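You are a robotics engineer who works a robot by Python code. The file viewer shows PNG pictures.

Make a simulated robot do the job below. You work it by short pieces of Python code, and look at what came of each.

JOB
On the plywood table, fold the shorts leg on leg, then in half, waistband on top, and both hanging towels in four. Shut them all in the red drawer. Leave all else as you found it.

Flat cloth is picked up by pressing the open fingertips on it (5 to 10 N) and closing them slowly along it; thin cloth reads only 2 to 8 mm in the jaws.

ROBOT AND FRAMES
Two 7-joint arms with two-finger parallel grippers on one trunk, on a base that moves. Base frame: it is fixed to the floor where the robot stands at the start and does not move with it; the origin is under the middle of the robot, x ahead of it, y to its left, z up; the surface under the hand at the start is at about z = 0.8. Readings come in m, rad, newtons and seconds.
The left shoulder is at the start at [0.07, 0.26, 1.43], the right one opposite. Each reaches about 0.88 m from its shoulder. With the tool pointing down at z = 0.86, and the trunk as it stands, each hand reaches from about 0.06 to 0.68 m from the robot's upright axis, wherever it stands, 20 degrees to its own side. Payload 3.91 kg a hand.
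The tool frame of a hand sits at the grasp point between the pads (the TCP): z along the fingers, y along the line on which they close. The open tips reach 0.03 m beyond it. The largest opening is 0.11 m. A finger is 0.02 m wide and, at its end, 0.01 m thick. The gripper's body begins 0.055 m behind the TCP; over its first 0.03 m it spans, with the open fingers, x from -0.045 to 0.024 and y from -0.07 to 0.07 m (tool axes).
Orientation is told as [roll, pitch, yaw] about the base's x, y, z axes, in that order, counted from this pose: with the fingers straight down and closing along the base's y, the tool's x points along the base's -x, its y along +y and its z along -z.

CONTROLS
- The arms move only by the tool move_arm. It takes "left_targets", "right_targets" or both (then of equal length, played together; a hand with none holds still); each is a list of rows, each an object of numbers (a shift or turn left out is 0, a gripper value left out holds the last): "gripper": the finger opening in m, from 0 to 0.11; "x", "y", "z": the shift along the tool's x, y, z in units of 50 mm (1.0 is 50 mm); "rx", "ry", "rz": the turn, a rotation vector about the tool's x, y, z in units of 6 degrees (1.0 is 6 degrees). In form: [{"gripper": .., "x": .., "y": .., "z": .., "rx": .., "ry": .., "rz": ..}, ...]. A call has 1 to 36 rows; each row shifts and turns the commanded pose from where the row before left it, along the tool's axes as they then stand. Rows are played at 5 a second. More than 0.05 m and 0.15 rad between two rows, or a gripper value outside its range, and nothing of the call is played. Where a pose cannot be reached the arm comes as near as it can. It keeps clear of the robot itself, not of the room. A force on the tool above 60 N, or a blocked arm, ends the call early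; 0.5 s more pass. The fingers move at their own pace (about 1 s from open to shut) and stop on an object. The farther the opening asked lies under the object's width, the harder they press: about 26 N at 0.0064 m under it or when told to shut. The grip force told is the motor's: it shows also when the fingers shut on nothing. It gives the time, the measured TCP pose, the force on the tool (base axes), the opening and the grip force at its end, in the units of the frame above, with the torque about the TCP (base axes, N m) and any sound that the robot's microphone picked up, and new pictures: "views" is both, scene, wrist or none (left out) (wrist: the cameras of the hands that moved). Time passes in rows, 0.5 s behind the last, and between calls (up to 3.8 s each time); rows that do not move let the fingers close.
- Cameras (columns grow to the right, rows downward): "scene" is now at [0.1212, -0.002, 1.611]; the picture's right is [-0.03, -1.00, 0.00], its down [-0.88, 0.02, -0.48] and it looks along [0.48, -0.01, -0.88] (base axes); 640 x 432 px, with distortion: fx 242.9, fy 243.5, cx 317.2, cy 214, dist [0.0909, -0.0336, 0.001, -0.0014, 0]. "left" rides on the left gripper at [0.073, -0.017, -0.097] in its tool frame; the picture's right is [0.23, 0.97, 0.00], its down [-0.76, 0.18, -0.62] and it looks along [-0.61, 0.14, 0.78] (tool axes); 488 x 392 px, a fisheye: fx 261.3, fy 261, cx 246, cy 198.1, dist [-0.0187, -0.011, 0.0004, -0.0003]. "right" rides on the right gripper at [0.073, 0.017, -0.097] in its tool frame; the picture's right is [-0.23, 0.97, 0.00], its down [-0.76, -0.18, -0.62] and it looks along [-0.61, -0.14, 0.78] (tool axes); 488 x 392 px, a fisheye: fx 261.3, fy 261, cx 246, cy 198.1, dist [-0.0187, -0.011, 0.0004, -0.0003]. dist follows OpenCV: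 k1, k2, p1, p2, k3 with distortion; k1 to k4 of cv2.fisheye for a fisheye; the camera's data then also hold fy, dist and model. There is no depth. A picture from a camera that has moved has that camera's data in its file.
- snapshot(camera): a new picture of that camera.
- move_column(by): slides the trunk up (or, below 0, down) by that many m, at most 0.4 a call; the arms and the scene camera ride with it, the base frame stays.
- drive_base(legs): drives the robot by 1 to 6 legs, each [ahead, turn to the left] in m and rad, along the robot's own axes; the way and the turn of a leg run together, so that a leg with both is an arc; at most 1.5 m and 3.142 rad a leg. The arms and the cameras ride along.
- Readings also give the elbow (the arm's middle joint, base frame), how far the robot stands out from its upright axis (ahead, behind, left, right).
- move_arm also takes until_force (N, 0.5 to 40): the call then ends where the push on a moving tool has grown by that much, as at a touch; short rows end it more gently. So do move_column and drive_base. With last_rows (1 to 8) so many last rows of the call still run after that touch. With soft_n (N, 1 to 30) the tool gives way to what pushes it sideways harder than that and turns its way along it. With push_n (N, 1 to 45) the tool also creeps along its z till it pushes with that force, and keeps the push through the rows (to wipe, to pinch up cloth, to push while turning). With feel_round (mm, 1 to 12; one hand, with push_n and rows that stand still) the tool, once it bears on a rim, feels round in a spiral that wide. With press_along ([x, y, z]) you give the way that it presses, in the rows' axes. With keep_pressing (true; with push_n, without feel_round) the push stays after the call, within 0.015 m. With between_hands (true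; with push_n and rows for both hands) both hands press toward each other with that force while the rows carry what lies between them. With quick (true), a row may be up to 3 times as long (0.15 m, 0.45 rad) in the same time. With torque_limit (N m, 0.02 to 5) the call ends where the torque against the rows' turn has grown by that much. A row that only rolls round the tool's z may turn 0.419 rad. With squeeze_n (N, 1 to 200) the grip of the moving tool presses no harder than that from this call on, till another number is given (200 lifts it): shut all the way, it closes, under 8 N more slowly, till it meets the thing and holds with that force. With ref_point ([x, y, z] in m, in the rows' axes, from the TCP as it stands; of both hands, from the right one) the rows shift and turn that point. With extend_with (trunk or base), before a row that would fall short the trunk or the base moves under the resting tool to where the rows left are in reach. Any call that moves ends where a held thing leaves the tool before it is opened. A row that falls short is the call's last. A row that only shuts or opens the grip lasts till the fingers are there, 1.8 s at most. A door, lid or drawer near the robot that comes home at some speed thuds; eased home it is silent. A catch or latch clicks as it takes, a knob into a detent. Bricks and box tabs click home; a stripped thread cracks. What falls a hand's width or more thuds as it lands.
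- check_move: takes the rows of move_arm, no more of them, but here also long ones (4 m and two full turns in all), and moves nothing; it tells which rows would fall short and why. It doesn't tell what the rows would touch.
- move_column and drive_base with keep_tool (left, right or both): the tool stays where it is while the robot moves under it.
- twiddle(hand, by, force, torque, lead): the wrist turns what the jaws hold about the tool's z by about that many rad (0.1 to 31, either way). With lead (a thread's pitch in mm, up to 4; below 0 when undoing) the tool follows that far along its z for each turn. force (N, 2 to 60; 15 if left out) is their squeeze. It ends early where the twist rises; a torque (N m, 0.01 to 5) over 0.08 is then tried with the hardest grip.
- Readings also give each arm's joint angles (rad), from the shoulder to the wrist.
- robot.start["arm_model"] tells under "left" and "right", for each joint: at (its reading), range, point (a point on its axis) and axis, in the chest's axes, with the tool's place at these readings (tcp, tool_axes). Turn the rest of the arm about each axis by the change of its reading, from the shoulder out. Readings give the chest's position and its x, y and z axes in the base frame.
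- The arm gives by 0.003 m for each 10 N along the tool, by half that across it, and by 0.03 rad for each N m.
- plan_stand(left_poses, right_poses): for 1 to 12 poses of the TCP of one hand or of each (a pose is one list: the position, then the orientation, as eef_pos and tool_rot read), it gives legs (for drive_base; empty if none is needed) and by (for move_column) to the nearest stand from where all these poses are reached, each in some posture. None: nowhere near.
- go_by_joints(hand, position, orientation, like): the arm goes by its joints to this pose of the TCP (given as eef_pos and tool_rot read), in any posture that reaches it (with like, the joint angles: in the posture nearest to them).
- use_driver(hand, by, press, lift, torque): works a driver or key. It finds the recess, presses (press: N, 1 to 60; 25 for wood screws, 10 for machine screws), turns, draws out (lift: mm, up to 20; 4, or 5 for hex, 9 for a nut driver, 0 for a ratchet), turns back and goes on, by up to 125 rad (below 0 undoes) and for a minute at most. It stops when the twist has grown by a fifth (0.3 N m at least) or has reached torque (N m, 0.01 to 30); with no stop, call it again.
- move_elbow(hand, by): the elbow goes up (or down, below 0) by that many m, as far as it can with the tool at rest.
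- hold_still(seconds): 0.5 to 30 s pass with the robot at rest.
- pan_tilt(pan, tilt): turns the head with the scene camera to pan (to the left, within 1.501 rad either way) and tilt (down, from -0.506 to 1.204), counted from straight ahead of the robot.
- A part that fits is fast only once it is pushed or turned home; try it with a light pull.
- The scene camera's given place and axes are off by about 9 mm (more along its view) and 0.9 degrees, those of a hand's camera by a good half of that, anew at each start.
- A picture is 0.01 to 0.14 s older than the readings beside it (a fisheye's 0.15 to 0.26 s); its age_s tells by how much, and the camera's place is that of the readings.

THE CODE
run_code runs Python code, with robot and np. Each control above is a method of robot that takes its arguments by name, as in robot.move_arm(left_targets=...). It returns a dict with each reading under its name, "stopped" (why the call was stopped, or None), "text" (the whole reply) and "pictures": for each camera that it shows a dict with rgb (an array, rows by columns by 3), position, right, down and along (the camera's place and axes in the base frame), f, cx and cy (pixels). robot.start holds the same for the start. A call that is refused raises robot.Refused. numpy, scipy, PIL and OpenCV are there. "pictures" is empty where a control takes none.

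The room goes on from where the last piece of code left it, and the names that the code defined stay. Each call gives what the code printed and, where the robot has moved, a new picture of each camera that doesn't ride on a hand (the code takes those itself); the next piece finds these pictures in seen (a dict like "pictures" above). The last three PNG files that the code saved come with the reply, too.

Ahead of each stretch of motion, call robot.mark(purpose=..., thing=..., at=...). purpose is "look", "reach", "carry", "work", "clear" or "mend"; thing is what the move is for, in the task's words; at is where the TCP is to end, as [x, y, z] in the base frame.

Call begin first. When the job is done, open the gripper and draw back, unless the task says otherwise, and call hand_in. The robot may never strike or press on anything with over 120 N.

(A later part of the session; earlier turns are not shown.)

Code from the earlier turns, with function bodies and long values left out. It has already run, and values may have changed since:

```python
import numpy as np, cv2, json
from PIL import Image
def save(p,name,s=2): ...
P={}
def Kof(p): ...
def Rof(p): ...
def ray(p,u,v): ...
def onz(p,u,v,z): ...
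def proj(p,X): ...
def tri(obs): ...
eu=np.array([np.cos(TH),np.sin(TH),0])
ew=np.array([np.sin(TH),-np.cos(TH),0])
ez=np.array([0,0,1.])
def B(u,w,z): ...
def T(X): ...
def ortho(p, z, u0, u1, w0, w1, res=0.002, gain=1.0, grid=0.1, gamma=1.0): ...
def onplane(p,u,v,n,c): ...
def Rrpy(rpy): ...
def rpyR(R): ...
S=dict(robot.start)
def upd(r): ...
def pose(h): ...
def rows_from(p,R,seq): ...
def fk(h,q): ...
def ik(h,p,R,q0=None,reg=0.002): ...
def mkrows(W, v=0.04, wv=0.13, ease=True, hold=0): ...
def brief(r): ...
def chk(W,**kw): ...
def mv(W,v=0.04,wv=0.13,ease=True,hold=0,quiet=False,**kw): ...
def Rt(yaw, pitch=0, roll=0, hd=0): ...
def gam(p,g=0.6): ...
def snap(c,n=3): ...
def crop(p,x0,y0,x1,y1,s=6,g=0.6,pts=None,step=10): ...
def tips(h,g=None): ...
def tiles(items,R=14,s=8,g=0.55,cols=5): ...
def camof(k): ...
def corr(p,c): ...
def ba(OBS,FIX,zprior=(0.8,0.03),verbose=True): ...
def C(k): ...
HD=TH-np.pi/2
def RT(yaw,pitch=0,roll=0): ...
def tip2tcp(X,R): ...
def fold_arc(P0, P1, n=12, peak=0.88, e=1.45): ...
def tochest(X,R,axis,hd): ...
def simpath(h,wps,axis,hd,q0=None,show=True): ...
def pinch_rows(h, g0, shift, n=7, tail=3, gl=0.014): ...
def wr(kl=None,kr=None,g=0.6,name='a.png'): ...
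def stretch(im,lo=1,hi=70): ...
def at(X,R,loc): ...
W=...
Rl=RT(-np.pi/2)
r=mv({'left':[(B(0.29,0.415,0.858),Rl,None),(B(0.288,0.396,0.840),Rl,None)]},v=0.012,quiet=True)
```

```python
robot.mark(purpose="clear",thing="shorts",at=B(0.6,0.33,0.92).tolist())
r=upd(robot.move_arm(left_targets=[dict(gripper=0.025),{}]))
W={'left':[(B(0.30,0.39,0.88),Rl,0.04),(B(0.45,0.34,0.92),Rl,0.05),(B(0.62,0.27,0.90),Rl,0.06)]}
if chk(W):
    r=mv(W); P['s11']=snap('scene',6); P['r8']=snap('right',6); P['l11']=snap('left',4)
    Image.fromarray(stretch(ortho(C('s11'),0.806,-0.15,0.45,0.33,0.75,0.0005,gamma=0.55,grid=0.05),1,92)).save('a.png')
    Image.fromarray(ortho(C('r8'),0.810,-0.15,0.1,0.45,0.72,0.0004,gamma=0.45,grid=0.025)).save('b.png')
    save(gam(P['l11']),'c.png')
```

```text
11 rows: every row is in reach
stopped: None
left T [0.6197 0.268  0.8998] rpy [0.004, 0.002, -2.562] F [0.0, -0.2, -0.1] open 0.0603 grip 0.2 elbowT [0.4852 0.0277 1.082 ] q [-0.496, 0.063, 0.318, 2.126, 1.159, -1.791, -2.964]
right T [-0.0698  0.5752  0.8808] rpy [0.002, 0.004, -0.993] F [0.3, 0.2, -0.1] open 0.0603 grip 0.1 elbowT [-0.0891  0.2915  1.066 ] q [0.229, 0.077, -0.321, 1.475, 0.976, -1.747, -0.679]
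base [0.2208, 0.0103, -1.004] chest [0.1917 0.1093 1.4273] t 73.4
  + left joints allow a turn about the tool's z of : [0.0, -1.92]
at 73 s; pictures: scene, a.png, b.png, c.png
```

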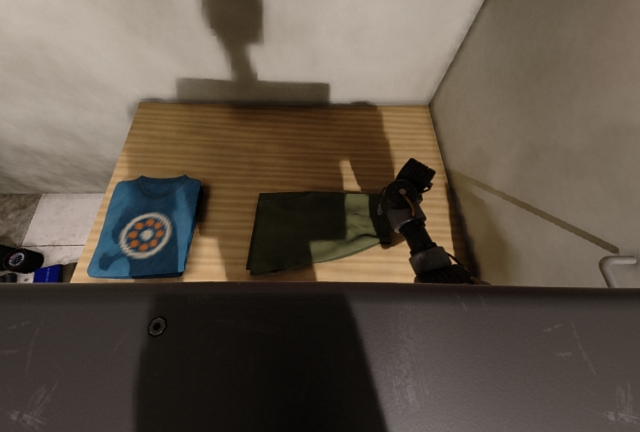

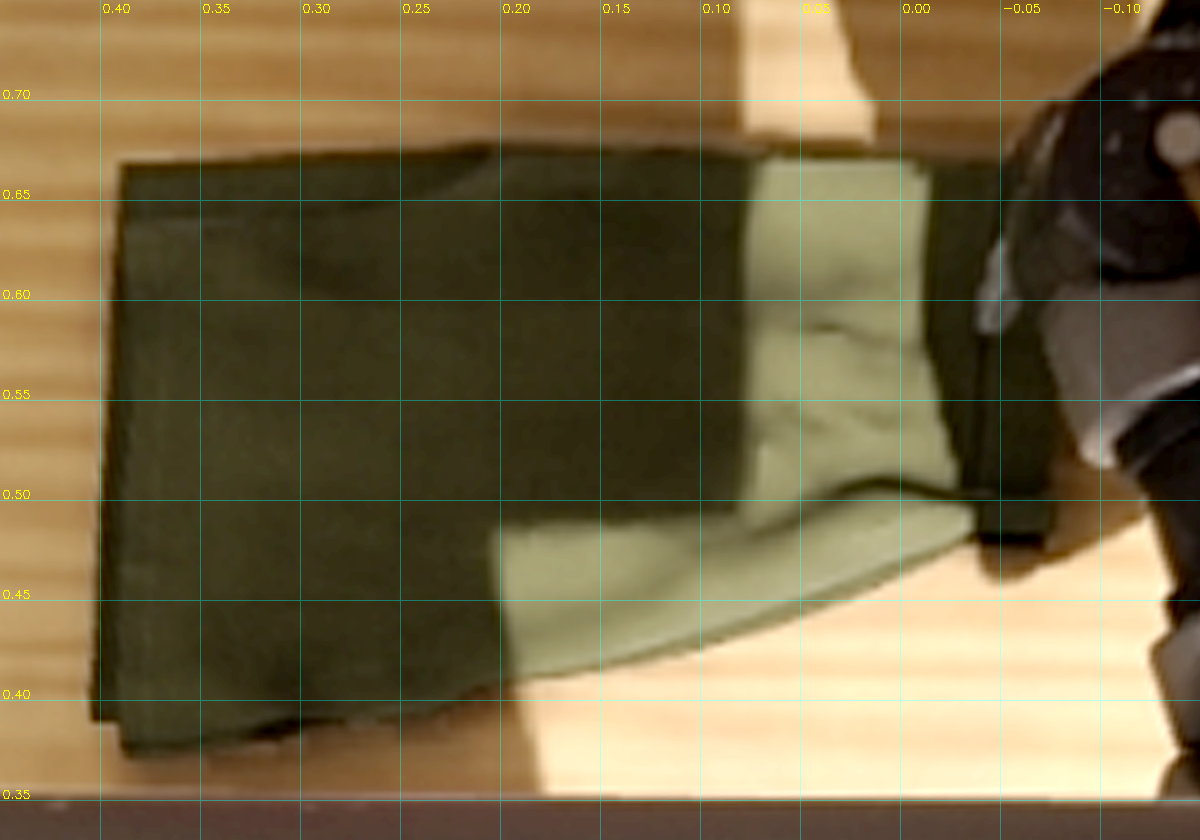

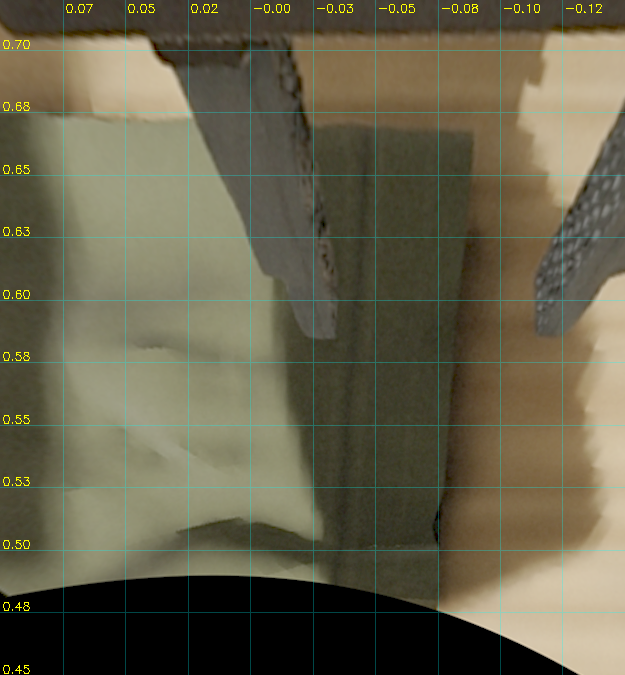

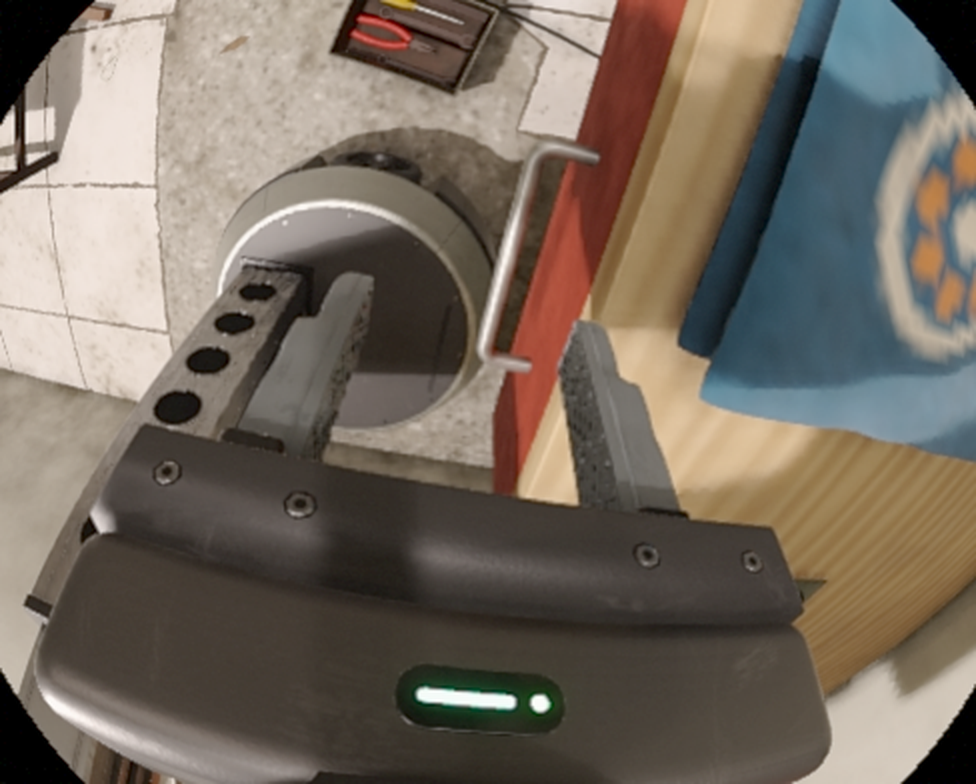

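```python
Rg=RT(-0.07,0,0.10)
X=at(B(-0.089,0.574,0.806),Rg,[0,-0.025,0.03]); print(T(X),T(Rg[:,1]))
robot.mark(purpose="reach",thing="shorts",at=(X-ez*0.006).tolist())
r=mv({'right':[(X+ez*0.02,Rg,0.05),(X,Rg,0.05)]},v=0.02,quiet=True); t0=np.array(S['right_ft_torque']);f0=np.array(S['right_wrist_force'])
r=upd(robot.move_arm(right_targets=[{}]*5,push_n=7)); brief(r)
print('dF',T(np.array(S['right_wrist_force'])-f0),'dT',T(np.array(S['right_ft_torque'])-t0)); print(T(tips('right')))
P['r9']=snap('right',4); Image.fromarray(crop(C('r9'),100,40,400,260,3,g=0.45,step=20)).save('a.png')
```

```text
[-0.0672  0.5757  0.8383] [0.9926 0.0699 0.0996]
stopped: None
left T [0.6199 0.2676 0.8996] rpy [0.003, 0.004, -2.562] F [0.0, -0.1, -0.2] open 0.0603 grip 0.0 elbowT [0.4866 0.0274 1.082 ] q [-0.496, 0.065, 0.314, 2.124, 1.157, -1.789, -2.958]
right T [-0.0678  0.5757  0.8334] rpy [0.094, 0.004, -1.065] F [-2.3, 1.1, 7.0] open 0.0507 grip 0.4 elbowT [-0.0253  0.296   1.07  ] q [0.237, -0.124, 0.052, 1.307, 0.866, -1.522, -0.824]
base [0.2208, 0.0103, -1.004] chest [0.1917 0.1083 1.4274] t 76.4
  + left_mean force : [-0.08, -0.17, -0.17]
  + right_mean force : [-0.52, 0.45, 2.66]
  + right joints allow a turn about the tool's z of : [0.349, -5.76]
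dF [-1.3298 -2.1752  7.    ] dT [-0.031 -0.044 -0.01 ]
[[-0.0909  0.584   0.8011]
 [-0.0895  0.5641  0.8012]
 [-0.1008  0.5833  0.8002]
 [-0.0994  0.5634  0.8003]
 [-0.0405  0.5876  0.8059]
 [-0.0391  0.5676  0.806 ]
 [-0.0306  0.5883  0.8068]
 [-0.0292  0.5683  0.8069]]
at 76 s; pictures: scene, a.png
```

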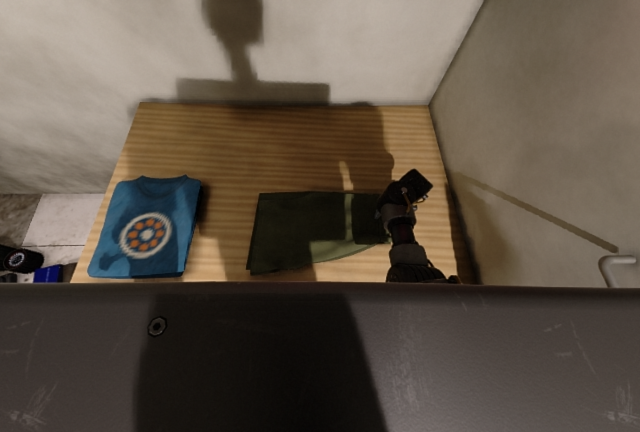

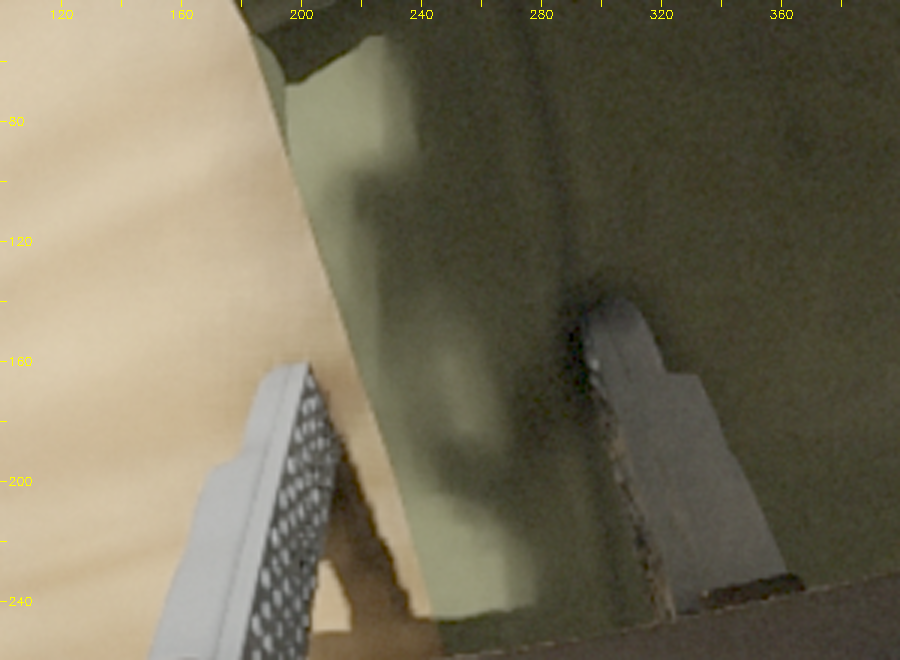

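```python
def scoop_rows(h,Rfun,sgn,g0,th0,th1,gs,dirv,keep=0.85,tail=3):
    # sgn: side (tool y) of the outer finger; the outer tip stays at its height and travels along dirv
    p,R=pose(h); Rs=Rfun(th0); o0=p+Rs@np.array([0,sgn*(g0/2+0.006),0.03]); seq=[]; ge=gs[-1]
    for g in gs:
        f=(g0-g)/(g0-ge); Q=Rfun(th0+(th1-th0)*f**1.6)
        seq.append((at(o0+np.array(dirv)*keep*(g0-g),Q,[0,sgn*(g/2+0.006),0.03]),Q,g))
    rows=rows_from(p,Rs,seq); return rows+[dict(gripper=0.0)]*tail
rows=scoop_rows('right',lambda t:RT(-0.07,0,t),-1,0.05,0.096,0.19,[0.044,0.038,0.032,0.026,0.02,0.014],eu,tail=4)
robot.mark(purpose="work",thing="shorts",at=B(-0.05,0.576,0.833).tolist())
r=upd(robot.move_arm(right_targets=rows,push_n=7)); brief(r)
P['r10']=snap('right',4); Image.fromarray(crop(C('r10'),100,20,400,260,3,g=0.45,step=20)).save('a.png')
```

```text
stopped: None
left T [0.62   0.2678 0.8996] rpy [0.004, 0.004, -2.56] F [-0.2, -0.1, 0.1] open 0.0603 grip 0.0 elbowT [0.4866 0.0274 1.082 ] q [-0.497, 0.065, 0.314, 2.124, 1.157, -1.789, -2.957]
right T [-0.0581  0.5755  0.8339] rpy [0.192, 0.005, -1.066] F [-0.3, -0.4, 7.0] open 0.0078 grip 11.4 elbowT [-0.0094  0.2991  1.073 ] q [0.248, -0.175, 0.178, 1.316, 0.801, -1.545, -0.867]
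base [0.2208, 0.0102, -1.004] chest [0.1918 0.1086 1.4273] t 83.4
  + left_mean force : [-0.06, -0.08, -0.16]
  + right_mean force : [-0.23, -0.46, 6.97]
  + right joints allow a turn about the tool's z of : [0.0, -5.585]
at 83 s; pictures: scene, a.png
```

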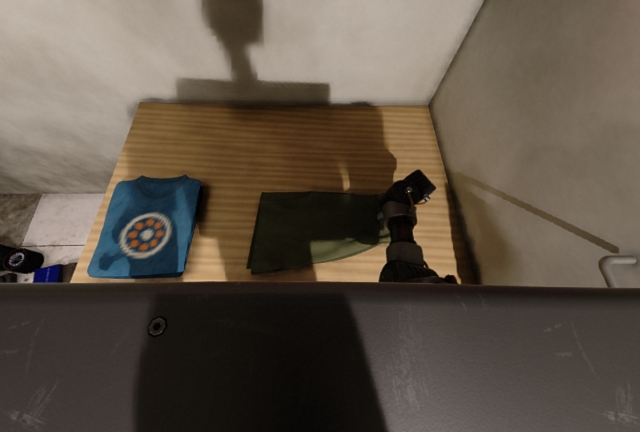

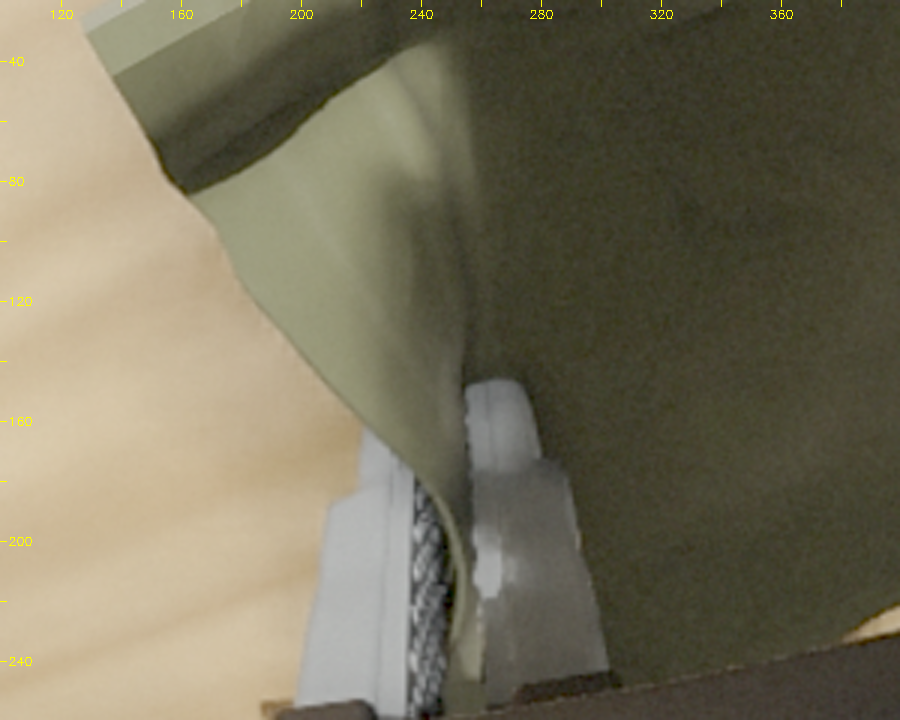

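```python
rolls=[0.25,0.28,0.25,0.2,0.1,0,-0.1,-0.2,-0.3,-0.4,-0.48,-0.5]
w2=[(tip2tcp(X,RT(-0.06,0,t)),RT(-0.06,0,t),None) for X,t in zip(fold_arc(B(-0.052,0.576,0.804),B(0.362,0.572,0.832),peak=0.85),rolls)]
chk({'right':w2},v=0.03)
robot.mark(purpose="work",thing="shorts",at=w2[-1][0].tolist())
r=mv({'right':w2[:3]},v=0.025)
P['r11']=snap('right',4); P['l12']=snap('left',2); save(gam(P['r11'],0.5),'a.png'); P['s12']=snap('scene',4); Image.fromarray(crop(P['s12'],230,150,450,290,5,g=0.5)).save('b.png')
```

```text
21 rows: right hand would fall short: row 3, 4, 5, 6, 7, 8, 9, 10, 11, 12, 13, 18 (row 3: the arm would meet the robot's body; short by 0.006 m and 0.0 rad; no clear posture reaches the last pose from here; with extend_with the robot looks for a place from which the rows are in reach)
stopped: None
left T [0.6198 0.2681 0.8997] rpy [0.002, 0.004, -2.56] F [0.0, 0.0, -0.2] open 0.0603 grip 0.1 elbowT [0.4866 0.0274 1.082 ] q [-0.497, 0.066, 0.314, 2.124, 1.157, -1.789, -2.957]
right T [-0.0276  0.5751  0.8924] rpy [0.251, 0.016, -1.054] F [-0.1, 0.6, -0.7] open 0.007 grip 9.4 elbowT [-0.034   0.2892  1.066 ] q [0.216, -0.091, -0.056, 1.511, 0.878, -1.798, -0.735]
base [0.2208, 0.0103, -1.004] chest [0.1915 0.1093 1.4273] t 84.6
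  + right hand out of reach, approached as far as the arm can : row 4 (row 4: the arm would meet the robot's body; short by 0.008 m and 0.0 rad)
  + right joints allow a turn about the tool's z of : [0.0, -1.396]
at 85 s; pictures: scene, a.png, b.png
```

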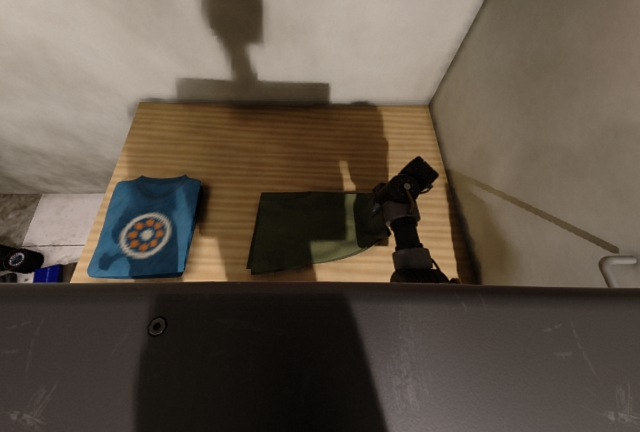

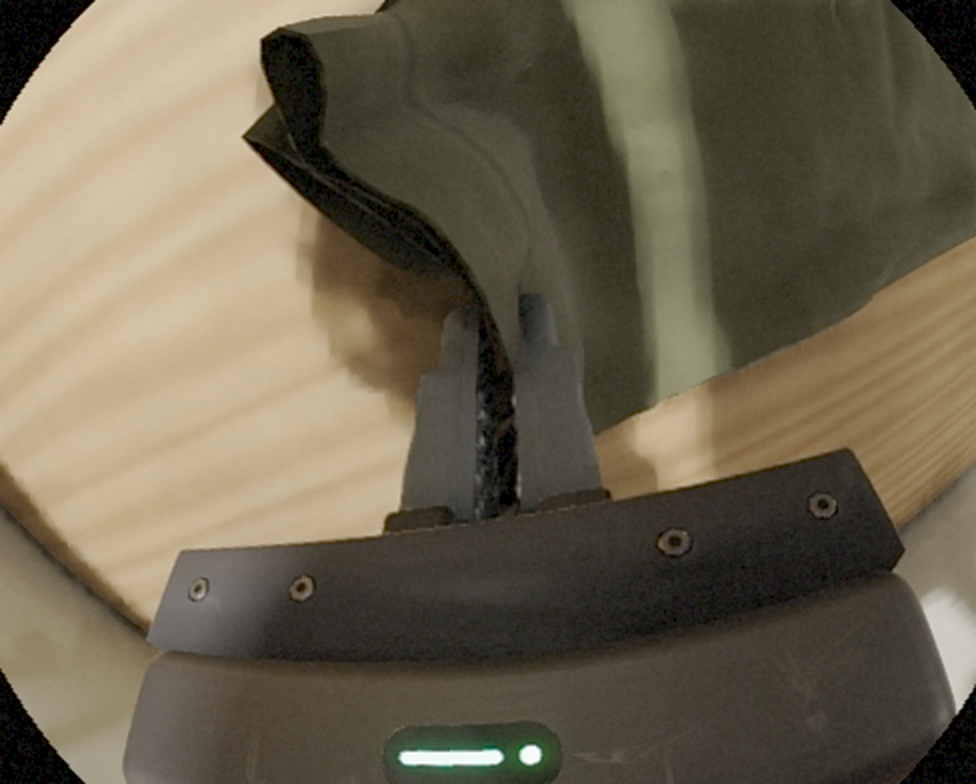

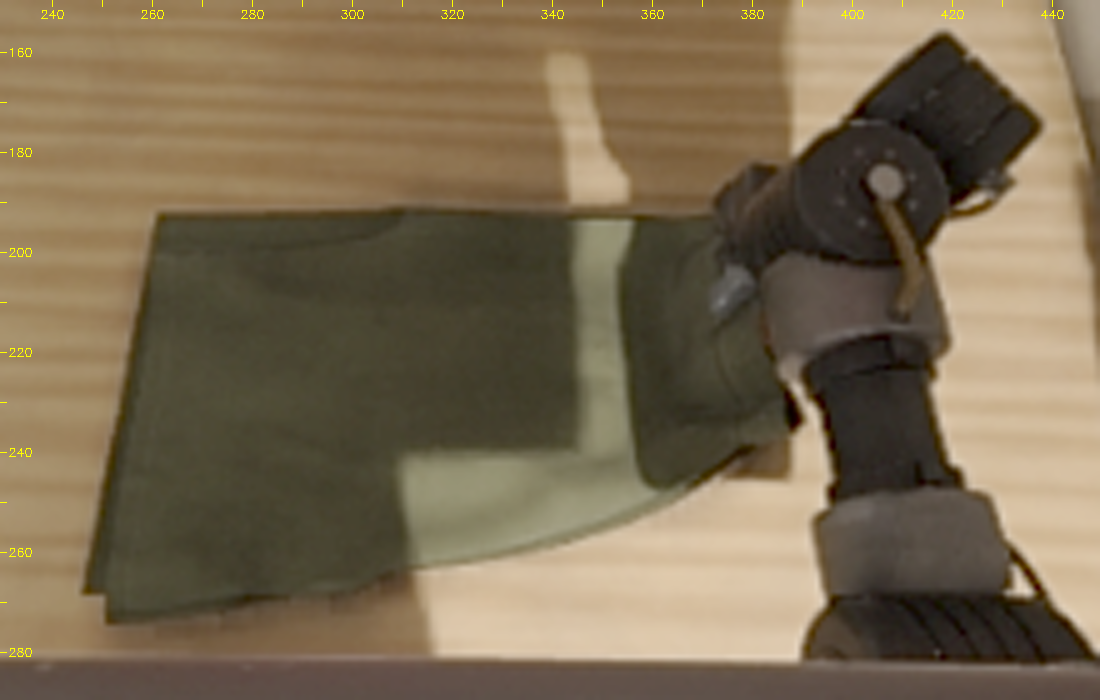

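```python
arc=fold_arc(B(-0.052,0.576,0.804),B(0.362,0.572,0.832),peak=0.75)
for pm,re,pe in ((-0.25,-0.4,-0.1),(-0.35,-0.4,-0.2),(-0.45,-0.4,-0.2),(-0.35,-0.25,-0.15),(-0.45,-0.25,0)):
    pit=np.array([0,0,0.55,0.85,1,1,1,1,0.9,0.75,0.5,0])*(pm-0)+np.array([0,0,0,0,0,0,0,0,0.1,0.25,0.5,1])*pe
    ro=[0.25,0.28,0.22,0.17,0.1,0]+list(np.linspace(0,re,7)[1:])
    w2=[(tip2tcp(X,RT(-0.06,p_,t)),RT(-0.06,p_,t),0.0) for X,t,p_ in zip(arc,ro,pit)]
    print(pm,re,pe); chk({'right':w2[2:]},v=0.03)
```

```text
-0.25 -0.4 -0.1
18 rows: right hand would fall short: row 1, 2, 3, 4, 5, 6, 7, 8, 9, 10, 11, 15, 17, 18 (row 1: the arm would meet the robot's body; short by 0.014 m and 0.017 rad; no clear posture reaches the last pose from here; with extend_with the robot looks for a place from which the rows are in reach)
-0.35 -0.4 -0.2
18 rows: right hand would fall short: row 1, 2, 3, 4, 6, 7, 8, 9, 10, 15, 17, 18 (row 1: the arm would meet the robot's body; short by 0.015 m and 0.035 rad; no clear posture reaches the last pose from here; with extend_with the robot looks for a place from which the rows are in reach)
-0.45 -0.4 -0.2
18 rows: right hand would fall short: row 1, 2, 13, 14, 15, 16, 17, 18 (row 1: the arm would meet the robot's body; short by 0.014 m and 0.035 rad; no clear posture reaches the last pose from here; with extend_with the robot looks for a place from which the rows are in reach)
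-0.35 -0.25 -0.15
18 rows: right hand would fall short: row 1, 2, 3, 4, 6, 7, 8, 9, 10, 14, 15, 16, 17, 18 (row 1: the arm would meet the robot's body; short by 0.014 m and 0.035 rad; no clear posture reaches the last pose from here; with extend_with the robot looks for a place from which the rows are in reach)
-0.45 -0.25 0
18 rows: right hand would fall short: row 1, 2, 13, 14, 15, 16, 17, 18 (row 1: the arm would meet the robot's body; short by 0.013 m and 0.035 rad; no clear posture reaches the last pose from here; with extend_with the robot looks for a place from which the rows are in reach)
at 85 s; pictures: scene
```

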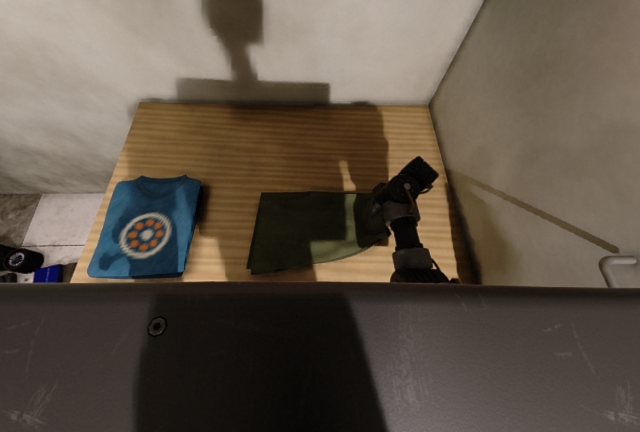

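```python
pr,Rr_=pose('right'); tp=pr+0.03*Rr_[:,2]; print(T(tp),[T(a) for a in arc[:4]])
for pm,re,pe in ((-0.45,0.0,-0.1),(-0.45,-0.15,-0.25),(-0.45,-0.1,-0.15),(-0.45,-0.25,-0.35)):
    pit=np.array([0,0,0.62,0.88,1,1,1,1,0.9,0.75,0.5,0])*(pm-0)+np.array([0,0,0,0,0,0,0,0,0.1,0.25,0.5,1])*pe
    ro=[0.25,0.28,0.25,0.22,0.2,0.17]+list(np.linspace(0.15,re,7)[1:])
    w2=[(tip2tcp(X,RT(-0.06,p_,t)),RT(-0.06,p_,t),0.0) for X,t,p_ in zip(arc,ro,pit)]
    Q=RT(-0.06,-0.15,0.25); w2=[(tip2tcp(tp+eu*0.01,Q),Q,0.0)]+w2[2:]
    print(pm,re,pe); chk({'right':w2},v=0.03)
```

```text
[-0.0201  0.575   0.8633] [array([-0.025 ,  0.5757,  0.8541]), array([0.0105, 0.5754, 0.8916]), array([0.0455, 0.5751, 0.9201]), array([0.0801, 0.5747, 0.9427])]
-0.45 0.0 -0.1
18 rows: right hand would fall short: row 2, 13, 16, 17, 18 (row 2: the arm would meet the robot's body; short by 0.006 m and 0.052 rad; no clear posture reaches the last pose from here; it does with the tool turned by [0.262, -0.454, 0.052] rad about the base axes; with extend_with the robot looks for a place from which the rows are in reach)
-0.45 -0.15 -0.25
18 rows: right hand would fall short: row 2, 13, 14, 15, 16, 17, 18 (row 2: the arm would meet the robot's body; short by 0.006 m and 0.052 rad; no clear posture reaches the last pose from here; it does with the tool turned by [0.262, -0.436, 0.122] rad about the base axes; with extend_with the robot looks for a place from which the rows are in reach)
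-0.45 -0.1 -0.15
18 rows: right hand would fall short: row 2, 13, 14, 15, 16, 17, 18 (row 2: the arm would meet the robot's body; short by 0.006 m and 0.052 rad; no clear posture reaches the last pose from here; it does with the tool turned by [0.262, -0.454, 0.087] rad about the base axes; with extend_with the robot looks for a place from which the rows are in reach)
-0.45 -0.25 -0.35
18 rows: right hand would fall short: row 2, 14, 15, 16, 17, 18 (row 2: the arm would meet the robot's body; short by 0.006 m and 0.052 rad; no clear posture reaches the last pose from here; it does with the tool turned by [0.279, -0.401, 0.175] rad about the base axes; with extend_with the robot looks for a place from which the rows are in reach)
at 85 s; pictures: scene
```

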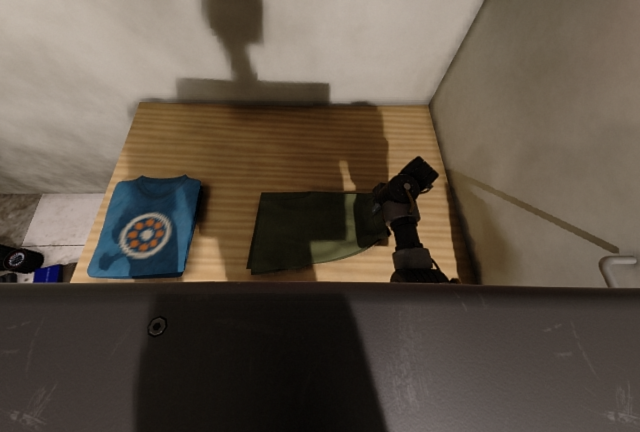

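```python
def pl_(w): return [list(map(float,np.r_[a,rpyR(b)])) for a,b,*_ in w]
def mk2(pm,re,pe):
    pit=np.array([0,0,0.62,0.88,1,1,1,1,0.9,0.75,0.5,0])*(pm-0)+np.array([0,0,0,0,0,0,0,0,0.1,0.25,0.5,1])*pe
    ro=[0.25,0.28,0.25,0.22,0.2,0.17]+list(np.linspace(0.15,re,7)[1:])
    return [(tip2tcp(X,RT(-0.06,p_,t)),RT(-0.06,p_,t),0.0) for X,t,p_ in zip(arc,ro,pit)]
for a in ((-0.45,0,-0.1),(-0.45,-0.25,-0.1)):
    w2=mk2(*a)
    print(robot.plan_stand(right_poses=pl_(w2[5:]))['text'])
    print(robot.plan_stand(right_poses=pl_(w2[-1:]))['text'])
w2=mk2(-0.45,-0.1,-0.1)
res=simpath('right',w2[2:],np.array(S['chest position']),HD)
res=simpath('right',w2[2:],B(0.18,0.05,1.427),HD+0.45)
```

```text
legs: [[0.0, 0.785], [0.1061, 0.0], [0.0, -0.524]]
by: 0.0
legs: [[0.0, 0.262]]
by: -0.2
legs: [[0.0, 0.464], [0.1677, 0.0], [0.0, -0.202]]
by: 0.0
legs: [[0.0, 0.785], [0.1061, 0.0], [0.0, -0.262]]
by: 0.0
[0.0384 0.5668 0.948 ] 0.0 [ 0.08 -0.12 -0.28  1.85  0.96 -1.65 -0.58] [-0.02  0.24  1.06]
[0.074  0.5632 0.9697] 0.0 [ 0.07 -0.04 -0.53  1.93  1.03 -1.55 -0.39] [-0.04  0.23  1.05]
[0.1106 0.5613 0.9874] 0.0001 [ 0.2   0.1  -0.87  1.95  1.09 -1.55 -0.09] [-0.08  0.27  1.06]
[0.1504 0.561  0.9999] 0.0 [ 0.38  0.15 -1.15  1.91  1.08 -1.63  0.21] [-0.1   0.33  1.08]
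[0.1911 0.5606 0.9931] 0.0 [ 0.49  0.09 -1.32  1.79  1.07 -1.66  0.37] [-0.07  0.36  1.1 ]
[0.2281 0.5602 0.9798] 0.0 [ 0.5  -0.01 -1.37  1.65  1.06 -1.64  0.4 ] [-0.04  0.37  1.1 ]
[0.2638 0.5608 0.9624] 0.0 [ 0.47 -0.13 -1.31  1.47  0.99 -1.6   0.39] [0.01 0.35 1.1 ]
[0.3    0.562  0.9392] 0.0 [ 0.43 -0.27 -1.2   1.25  0.88 -1.52  0.39] [0.06 0.34 1.11]
[0.3367 0.5641 0.9072] 0.0001 [ 0.44 -0.4  -1.07  0.97  0.53 -1.43  0.63] [0.1  0.34 1.13]
[0.365  0.569  0.8617] 0.0345 [ 0.56 -0.4  -0.94  0.74 -0.39 -1.32  1.42] [0.1  0.37 1.15]
[0.0384 0.5668 0.948 ] 0.0 [-0.01 -0.04  0.19  2.    1.05 -1.72 -0.68] [-0.    0.24  1.05]
[0.074  0.5632 0.9697] 0.0 [-0.07  0.02 -0.04  2.1   1.04 -1.58 -0.44] [-0.03  0.23  1.05]
[0.1106 0.5613 0.9874] 0.0001 [-0.05  0.26 -0.39  2.14  0.96 -1.56  0.06] [-0.1   0.27  1.06]
[0.1504 0.561  0.9999] 0.0001 [ 0.12  0.44 -0.69  2.13  0.82 -1.63  0.51] [-0.12  0.35  1.08]
[0.1911 0.5606 0.9931] 0.0 [ 0.28  0.45 -0.91  2.03  0.72 -1.68  0.76] [-0.1   0.39  1.1 ]
[0.2281 0.5602 0.9798] 0.0 [ 0.37  0.39 -1.01  1.92  0.69 -1.69  0.85] [-0.07  0.41  1.1 ]
[0.2638 0.5608 0.9624] 0.0 [ 0.4   0.28 -1.01  1.77  0.66 -1.7   0.83] [-0.02  0.4   1.09]
[0.3    0.562  0.9392] 0.0 [ 0.41  0.14 -0.94  1.57  0.62 -1.67  0.79] [0.02 0.39 1.09]
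[0.3367 0.5641 0.9072] 0.0 [ 0.42 -0.02 -0.81  1.31  0.54 -1.59  0.74] [0.08 0.37 1.09]
[0.365  0.569  0.8617] 0.0 [ 0.5  -0.21 -0.55  0.9   0.37 -1.46  0.71] [0.15 0.37 1.12]
at 85 s; pictures: scene
```

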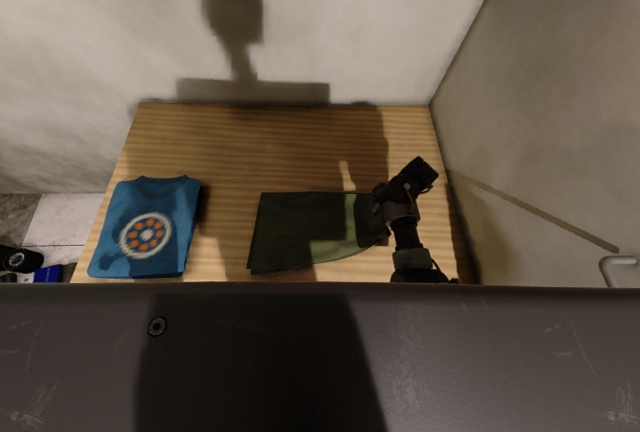

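```python
w2=mk2(-0.45,-0.25,-0.1)
res=simpath('right',w2[6:],B(0.1915,0.11,1.427),HD+0.55,q0=np.array([0.28,0.45,-0.91,2.03,0.72,-1.68,0.76]))
Q=RT(-0.06,-0.24,0.27); first=[(tip2tcp(tp+eu*0.012,Q),Q,0.0)]
w2[2]=(tip2tcp(arc[2],RT(-0.06,-0.38,0.25)),RT(-0.06,-0.38,0.25),0.0)
W={'right':first+w2[2:7]}
if chk(W,v=0.03):
    r=mv(W,v=0.03)
    r=upd(robot.drive_base(legs=[[0,0.55]],keep_tool='right')); brief(r)
    chk({'right':w2[7:]},v=0.03)
```

```text
[0.1918 0.5606 0.9932] 0.0001 [ 0.29  0.68 -1.14  2.25  0.48 -1.74  1.34] [-0.12  0.5   1.13]
[0.2295 0.5602 0.9798] 0.0 [ 0.37  0.56 -1.18  2.12  0.43 -1.81  1.36] [-0.08  0.51  1.12]
[0.2659 0.5608 0.9623] 0.0 [ 0.38  0.43 -1.15  1.97  0.42 -1.85  1.29] [-0.03  0.5   1.1 ]
[0.3027 0.562  0.9391] 0.0 [ 0.39  0.29 -1.08  1.77  0.41 -1.85  1.2 ] [0.02 0.48 1.09]
[0.3402 0.5641 0.9068] 0.0 [ 0.39  0.12 -0.97  1.51  0.38 -1.81  1.1 ] [0.07 0.45 1.08]
[0.3694 0.569  0.8609] 0.0 [ 0.41 -0.08 -0.73  1.14  0.3  -1.71  0.98] [0.14 0.43 1.09]
12 rows: right hand would fall short: row 2, 3 (row 2: the arm would meet the robot's body; short by 0.004 m and 0.07 rad; another posture of the arm reaches the last pose; with extend_with the robot looks for a place from which the rows are in reach)
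at 85 s; pictures: scene
```

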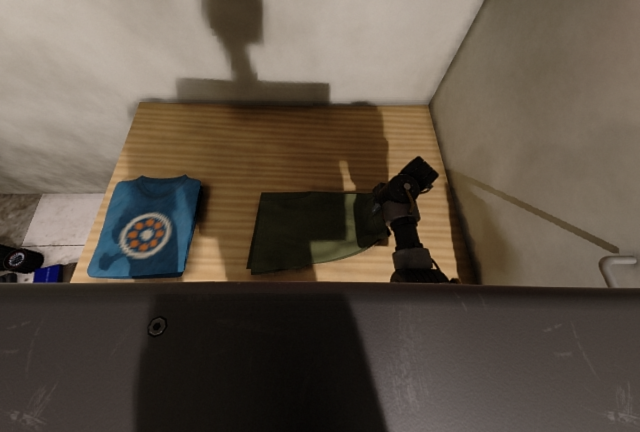

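```python
good=None
for du,dz,p1,r1,y1 in ((0.03,0,-0.2,0.3,-0.06),(0.03,-0.005,-0.25,0.2,-0.06),(0.02,0,-0.2,0.35,0.1),(0.02,0,-0.2,0.25,-0.25),(0.04,-0.01,-0.2,0.35,-0.06)):
    Q=RT(y1,p1,r1); first=[(tip2tcp(tp+eu*du+ez*dz,Q),Q,0.0)]
    W={'right':first+w2[2:7]}; print(du,dz,p1,r1,y1)
    if chk(W,v=0.03) and good is None: good=W
```

```text
0.03 0 -0.2 0.3 -0.06
11 rows: right hand would fall short: row 2 (row 2: the arm would meet the robot's body; short by 0.013 m and 0.087 rad; another posture of the arm reaches the last pose; with extend_with the robot looks for a place from which the rows are in reach)
0.03 -0.005 -0.25 0.2 -0.06
11 rows: right hand would fall short: row 2, 3, 6 (row 2: the arm would meet the robot's body; short by 0.01 m and 0.087 rad; another posture of the arm reaches the last pose; with extend_with the robot looks for a place from which the rows are in reach)
0.02 0 -0.2 0.35 0.1
12 rows: right hand would fall short: row 2, 3 (row 2: the arm would meet the robot's body; short by 0.005 m and 0.07 rad; another posture of the arm reaches the last pose; with extend_with the robot looks for a place from which the rows are in reach)
0.02 0 -0.2 0.25 -0.25
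12 rows: right hand would fall short: row 3 (row 3: the arm would meet the robot's body; short by 0.011 m and 0.105 rad; another posture of the arm reaches the last pose; with extend_with the robot looks for a place from which the rows are in reach)
0.04 -0.01 -0.2 0.35 -0.06
11 rows: right hand would fall short: row 2 (row 2: the arm would meet the robot's body; short by 0.021 m and 0.122 rad; another posture of the arm reaches the last pose; with extend_with the robot looks for a place from which the rows are in reach)
at 85 s; pictures: scene
```

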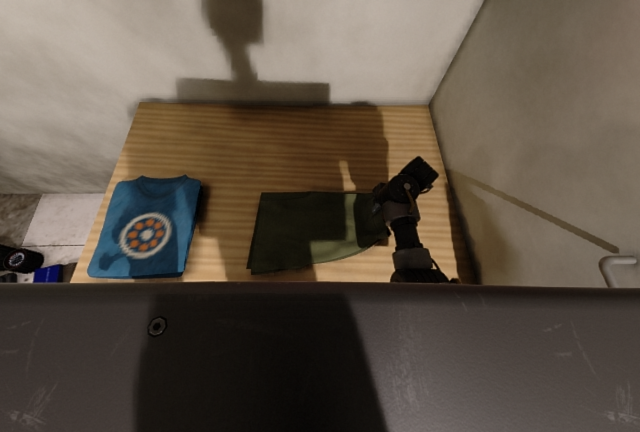

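```python
good=None
for du,dw,dz,p1,r1,y1 in ((0.0,0.015,-0.01,-0.3,0.25,-0.06),(0.0,0.02,-0.005,-0.3,0.25,-0.2),(0.01,0.015,-0.01,-0.3,0.2,-0.3),(0.0,0.0,-0.01,-0.3,0.15,-0.3)):
    Q=RT(y1,p1,r1); first=[(tip2tcp(tp+eu*du+ew*dw+ez*dz,Q),Q,0.0)]
    Q2=RT(y1,-0.45,0.22); sec=[(tip2tcp(arc[2],Q2),Q2,0.0)]
    W={'right':first+sec+w2[3:7]}; print(du,dw,dz,p1,r1,y1)
    if chk(W,v=0.03) and good is None: good=W
res=simpath('right',W['right'],np.array(S['chest position']),HD)
```

```text
0.0 0.015 -0.01 -0.3 0.25 -0.06
13 rows: right hand would fall short: row 2, 3, 4, 7, 8 (row 2: the arm would meet the robot's body; short by 0.004 m and 0.087 rad; another posture of the arm reaches the last pose; with extend_with the robot looks for a place from which the rows are in reach)
0.0 0.02 -0.005 -0.3 0.25 -0.2
13 rows: right hand would fall short: row 2, 3, 4, 7, 8 (row 2: the arm would meet the robot's body; short by 0.003 m and 0.07 rad; another posture of the arm reaches the last pose; with extend_with the robot looks for a place from which the rows are in reach)
0.01 0.015 -0.01 -0.3 0.2 -0.3
13 rows: right hand would fall short: row 2, 3, 4, 6, 7, 8 (row 2: the arm would meet the robot's body; short by 0.003 m and 0.07 rad; another posture of the arm reaches the last pose; with extend_with the robot looks for a place from which the rows are in reach)
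0.0 0.0 -0.01 -0.3 0.15 -0.3
14 rows: right hand would fall short: row 3, 4, 8, 9 (row 3: the arm would meet the robot's body; short by 0.004 m and 0.122 rad; another posture of the arm reaches the last pose; with extend_with the robot looks for a place from which the rows are in reach)
[-0.0244  0.5662  0.8817] 0.0 [ 0.07 -0.33  0.18  1.7   0.8  -1.38 -0.69] [0.05 0.23 1.07]
[0.0396 0.562  0.9465] 0.0 [-0.02 -0.38 -0.05  1.92  0.94 -1.37 -0.66] [0.07 0.2  1.08]
[0.074  0.5632 0.9697] 0.0001 [ 0.06 -0.04 -0.51  1.93  0.97 -1.55 -0.35] [-0.04  0.23  1.05]
[0.1106 0.5613 0.9874] 0.0001 [ 0.18  0.1  -0.85  1.95  1.03 -1.55 -0.05] [-0.08  0.27  1.06]
[0.1504 0.561  0.9999] 0.0 [ 0.37  0.15 -1.13  1.91  1.03 -1.63  0.24] [-0.1   0.33  1.08]
[0.1918 0.5606 0.9932] 0.0 [ 0.51  0.1  -1.34  1.79  1.01 -1.68  0.44] [-0.08  0.37  1.1 ]
at 85 s; pictures: scene
```

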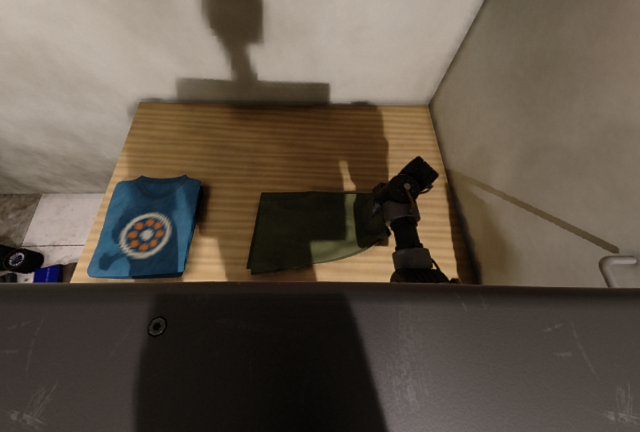

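```python
r=upd(robot.move_elbow(hand='right',by=0.012)); brief(r)
pr,Rr_=pose('right'); tp=pr+0.03*Rr_[:,2]
Q=RT(-0.06,-0.2,0.25); first=[(tip2tcp(tp+eu*0.02+ez*0.012,Q),Q,0.0)]
W={'right':first+w2[2:7]}; chk(W,v=0.03)
```

```text
stopped: None
left T [0.6197 0.2683 0.8997] rpy [0.004, 0.004, -2.56] F [-0.1, -0.1, -0.2] open 0.0603 grip 0.1 elbowT [0.4866 0.0274 1.082 ] q [-0.497, 0.065, 0.314, 2.124, 1.157, -1.789, -2.957]
right T [-0.0278  0.5748  0.892 ] rpy [0.26, 0.023, -1.054] F [0.1, 0.5, -0.7] open 0.007 grip 8.9 elbowT [-0.0578  0.3166  1.074 ] q [0.295, -0.016, -0.234, 1.395, 1.382, -1.885, -1.079]
base [0.2208, 0.0103, -1.004] chest [0.1915 0.1094 1.4273] t 85.8
11 rows: right hand would fall short: row 3 (row 3: the arm would meet the robot's body; short by 0.019 m and 0.07 rad; another posture of the arm reaches the last pose; with extend_with the robot looks for a place from which the rows are in reach)
at 86 s; pictures: scene
```

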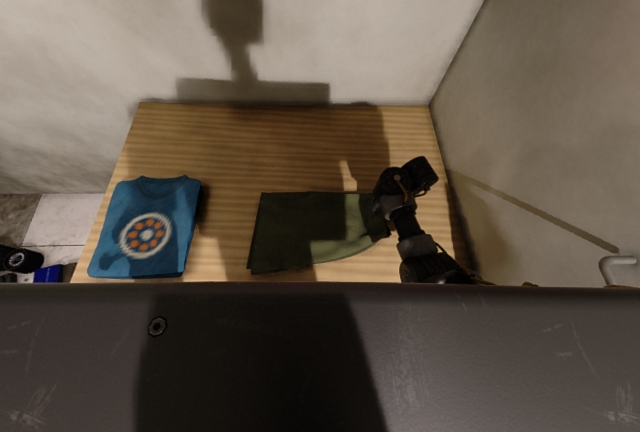

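```python
def okq(W,**kw):
    rows=mkrows(W,**kw); r=robot.check_move(**rows); return r['text'].startswith('every row'),r['text']
import itertools,time
found=[];t0=time.time()
for pm,ro,v in itertools.product((-0.35,-0.45,-0.55),(0.25,0.1,0.4),(0.03,0.018)):
    wp=[]
    for X,f in zip([tp+eu*0.02+ez*0.012]+arc[2:7],(0.45,0.85,1,1,1,1)):
        Q=RT(-0.06,pm*f,0.25+(ro-0.25)*f); wp.append((tip2tcp(X,Q),Q,0.0))
    ok,t=okq({'right':wp},v=v); print(pm,ro,v,t[:110])
    if ok: found.append((pm,ro,v,wp))
print(time.time()-t0)
```

```text
-0.35 0.25 0.03 every row is in reach
-0.35 0.25 0.018 every row is in reach
-0.35 0.1 0.03 every row is in reach
-0.35 0.1 0.018 every row is in reach
-0.35 0.4 0.03 right hand would fall short: row 4, 5, 9, 10 (row 4: the arm would meet the robot's body; short by 0.031 m and
-0.35 0.4 0.018 right hand would fall short: row 5, 6, 7, 8, 13, 14, 15 (row 5: the arm would meet the robot's body; short by 
-0.45 0.25 0.03 right hand would fall short: row 3, 5, 6 (row 3: the arm would meet the robot's body; short by 0.017 m and 0.0
-0.45 0.25 0.018 right hand would fall short: row 3, 5, 6, 8 (row 3: the arm would meet the robot's body; short by 0.013 m and 
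-0.45 0.1 0.03 every row is in reach
-0.45 0.1 0.018 every row is in reach
-0.45 0.4 0.03 right hand would fall short: row 3, 4, 5, 6, 9, 10, 11 (row 3: the arm would meet the robot's body; short by 0
-0.45 0.4 0.018 right hand would fall short: row 3, 4, 5, 6, 7, 8, 14, 15, 16 (row 3: the arm would meet the robot's body; sho
-0.55 0.25 0.03 right hand would fall short: row 3, 4, 5, 6, 11 (row 3: the arm would meet the robot's body; short by 0.017 m 
-0.55 0.25 0.018 right hand would fall short: row 3, 4, 5, 6, 7, 8, 15, 16 (row 3: the arm would meet the robot's body; short b
-0.55 0.1 0.03 right hand would fall short: row 3, 4 (row 3: the arm would meet the robot's body; short by 0.013 m and 0.087 
-0.55 0.1 0.018 right hand would fall short: row 3, 4, 5, 6, 7 (row 3: the arm would meet the robot's body; short by 0.01 m an
-0.55 0.4 0.03 right hand would fall short: row 3, 4, 5, 6, 10, 11 (row 3: the arm would meet the robot's body; short by 0.01
-0.55 0.4 0.018 right hand would fall short: row 3, 4, 5, 6, 7, 8, 13, 14, 15, 16 (row 3: the arm would meet the robot's body;
1.6318306922912598
at 86 s; pictures: scene
```

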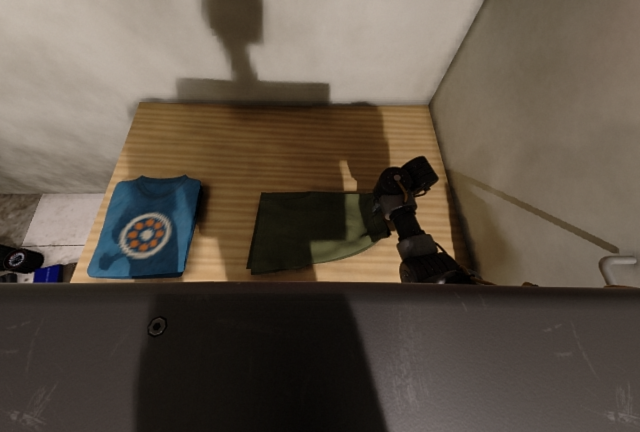

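```python
best=None
for pm,ro in ((-0.25,0.05),(-0.3,0.05),(-0.35,0.1)):
    wp=[]
    for X,f in zip([tp+eu*0.02+ez*0.012]+arc[2:7],(0.45,0.85,1,1,1,1)):
        Q=RT(-0.06,pm*f,0.25+(ro-0.25)*f); wp.append((tip2tcp(X,Q),Q,0.0))
    ok,t=okq({'right':wp},v=0.03); print(pm,ro,t[:100])
    if ok: best=(pm,ro,wp); break
r=mv({'right':best[2]},v=0.03)
r=upd(robot.drive_base(legs=[[0,0.5]],keep_tool='right')); brief(r)
```

```text
-0.25 0.05 every row is in reach
stopped: None
left T [0.6201 0.2682 0.8995] rpy [0.002, 0.003, -2.562] F [-0.1, 0.0, -0.3] open 0.0603 grip 0.1 elbowT [0.4866 0.0274 1.082 ] q [-0.497, 0.066, 0.314, 2.126, 1.157, -1.789, -2.955]
right T [0.1935 0.5663 0.9949] rpy [0.061, -0.251, -1.068] F [0.1, 0.4, -0.7] open 0.0068 grip 8.8 elbowT [-0.0428  0.3633  1.097 ] q [0.48, 0.002, -1.141, 1.688, 0.93, -1.85, 0.293]
base [0.2208, 0.0103, -1.004] chest [0.192  0.1093 1.4271] t 88.8
  + right joints allow a turn about the tool's z of : [2.967, -0.175]
stopped: None
left T [0.6436 0.044  0.8997] rpy [0.0, 0.005, -2.059] F [-0.1, 0.0, 0.0] open 0.0603 grip 0.1 elbowT [ 0.4098 -0.1023  1.082 ] q [-0.494, 0.059, 0.321, 2.124, 1.14, -1.787, -2.948]
right T [0.1926 0.5664 0.9947] rpy [0.066, -0.246, -1.068] F [-0.1, -0.1, -0.6] open 0.0068 grip 9.1 elbowT [-0.0888  0.5039  1.122 ] q [0.41, 0.55, -1.196, 2.135, 1.089, -1.937, 0.696]
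base [0.2199, 0.0135, -0.507] chest [0.1912 0.1095 1.4275] t 93.7
at 94 s; pictures: scene
```

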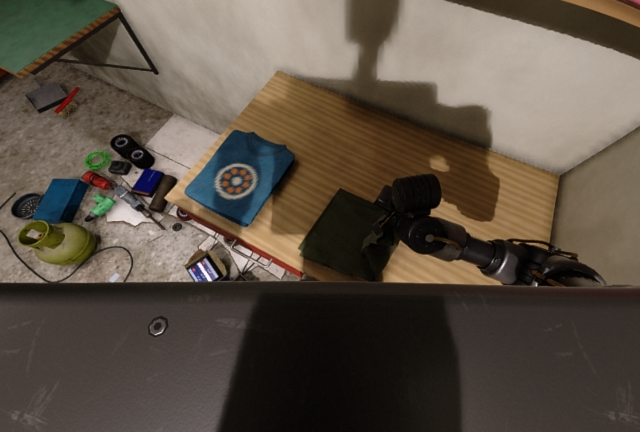

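```python
P['s13']=snap('scene',4)
Image.fromarray(ortho(C('s13'),0.806,-0.05,0.55,0.3,0.75,0.0006,gamma=0.5,grid=0.05)).save('a.png')
wr(None,'r12',g=0.5,name='b.png')
for re,pe in ((-0.35,-0.1),(-0.25,-0.1),(-0.15,-0.1),(0,-0.1)):
    wp=[]
    for X,f in zip(arc[7:],(0.15,0.35,0.6,0.85,1)):
        Q=RT(-0.06,-0.25+(pe+0.25)*f,0.06+(re-0.06)*f**1.5); wp.append((tip2tcp(X,Q),Q,0.0))
    ok,t=okq({'right':wp},v=0.025); print(re,pe,t[:150])
    if ok: break
```

```text
-0.35 -0.1 every row is in reach
at 94 s; pictures: scene, a.png, b.png
```

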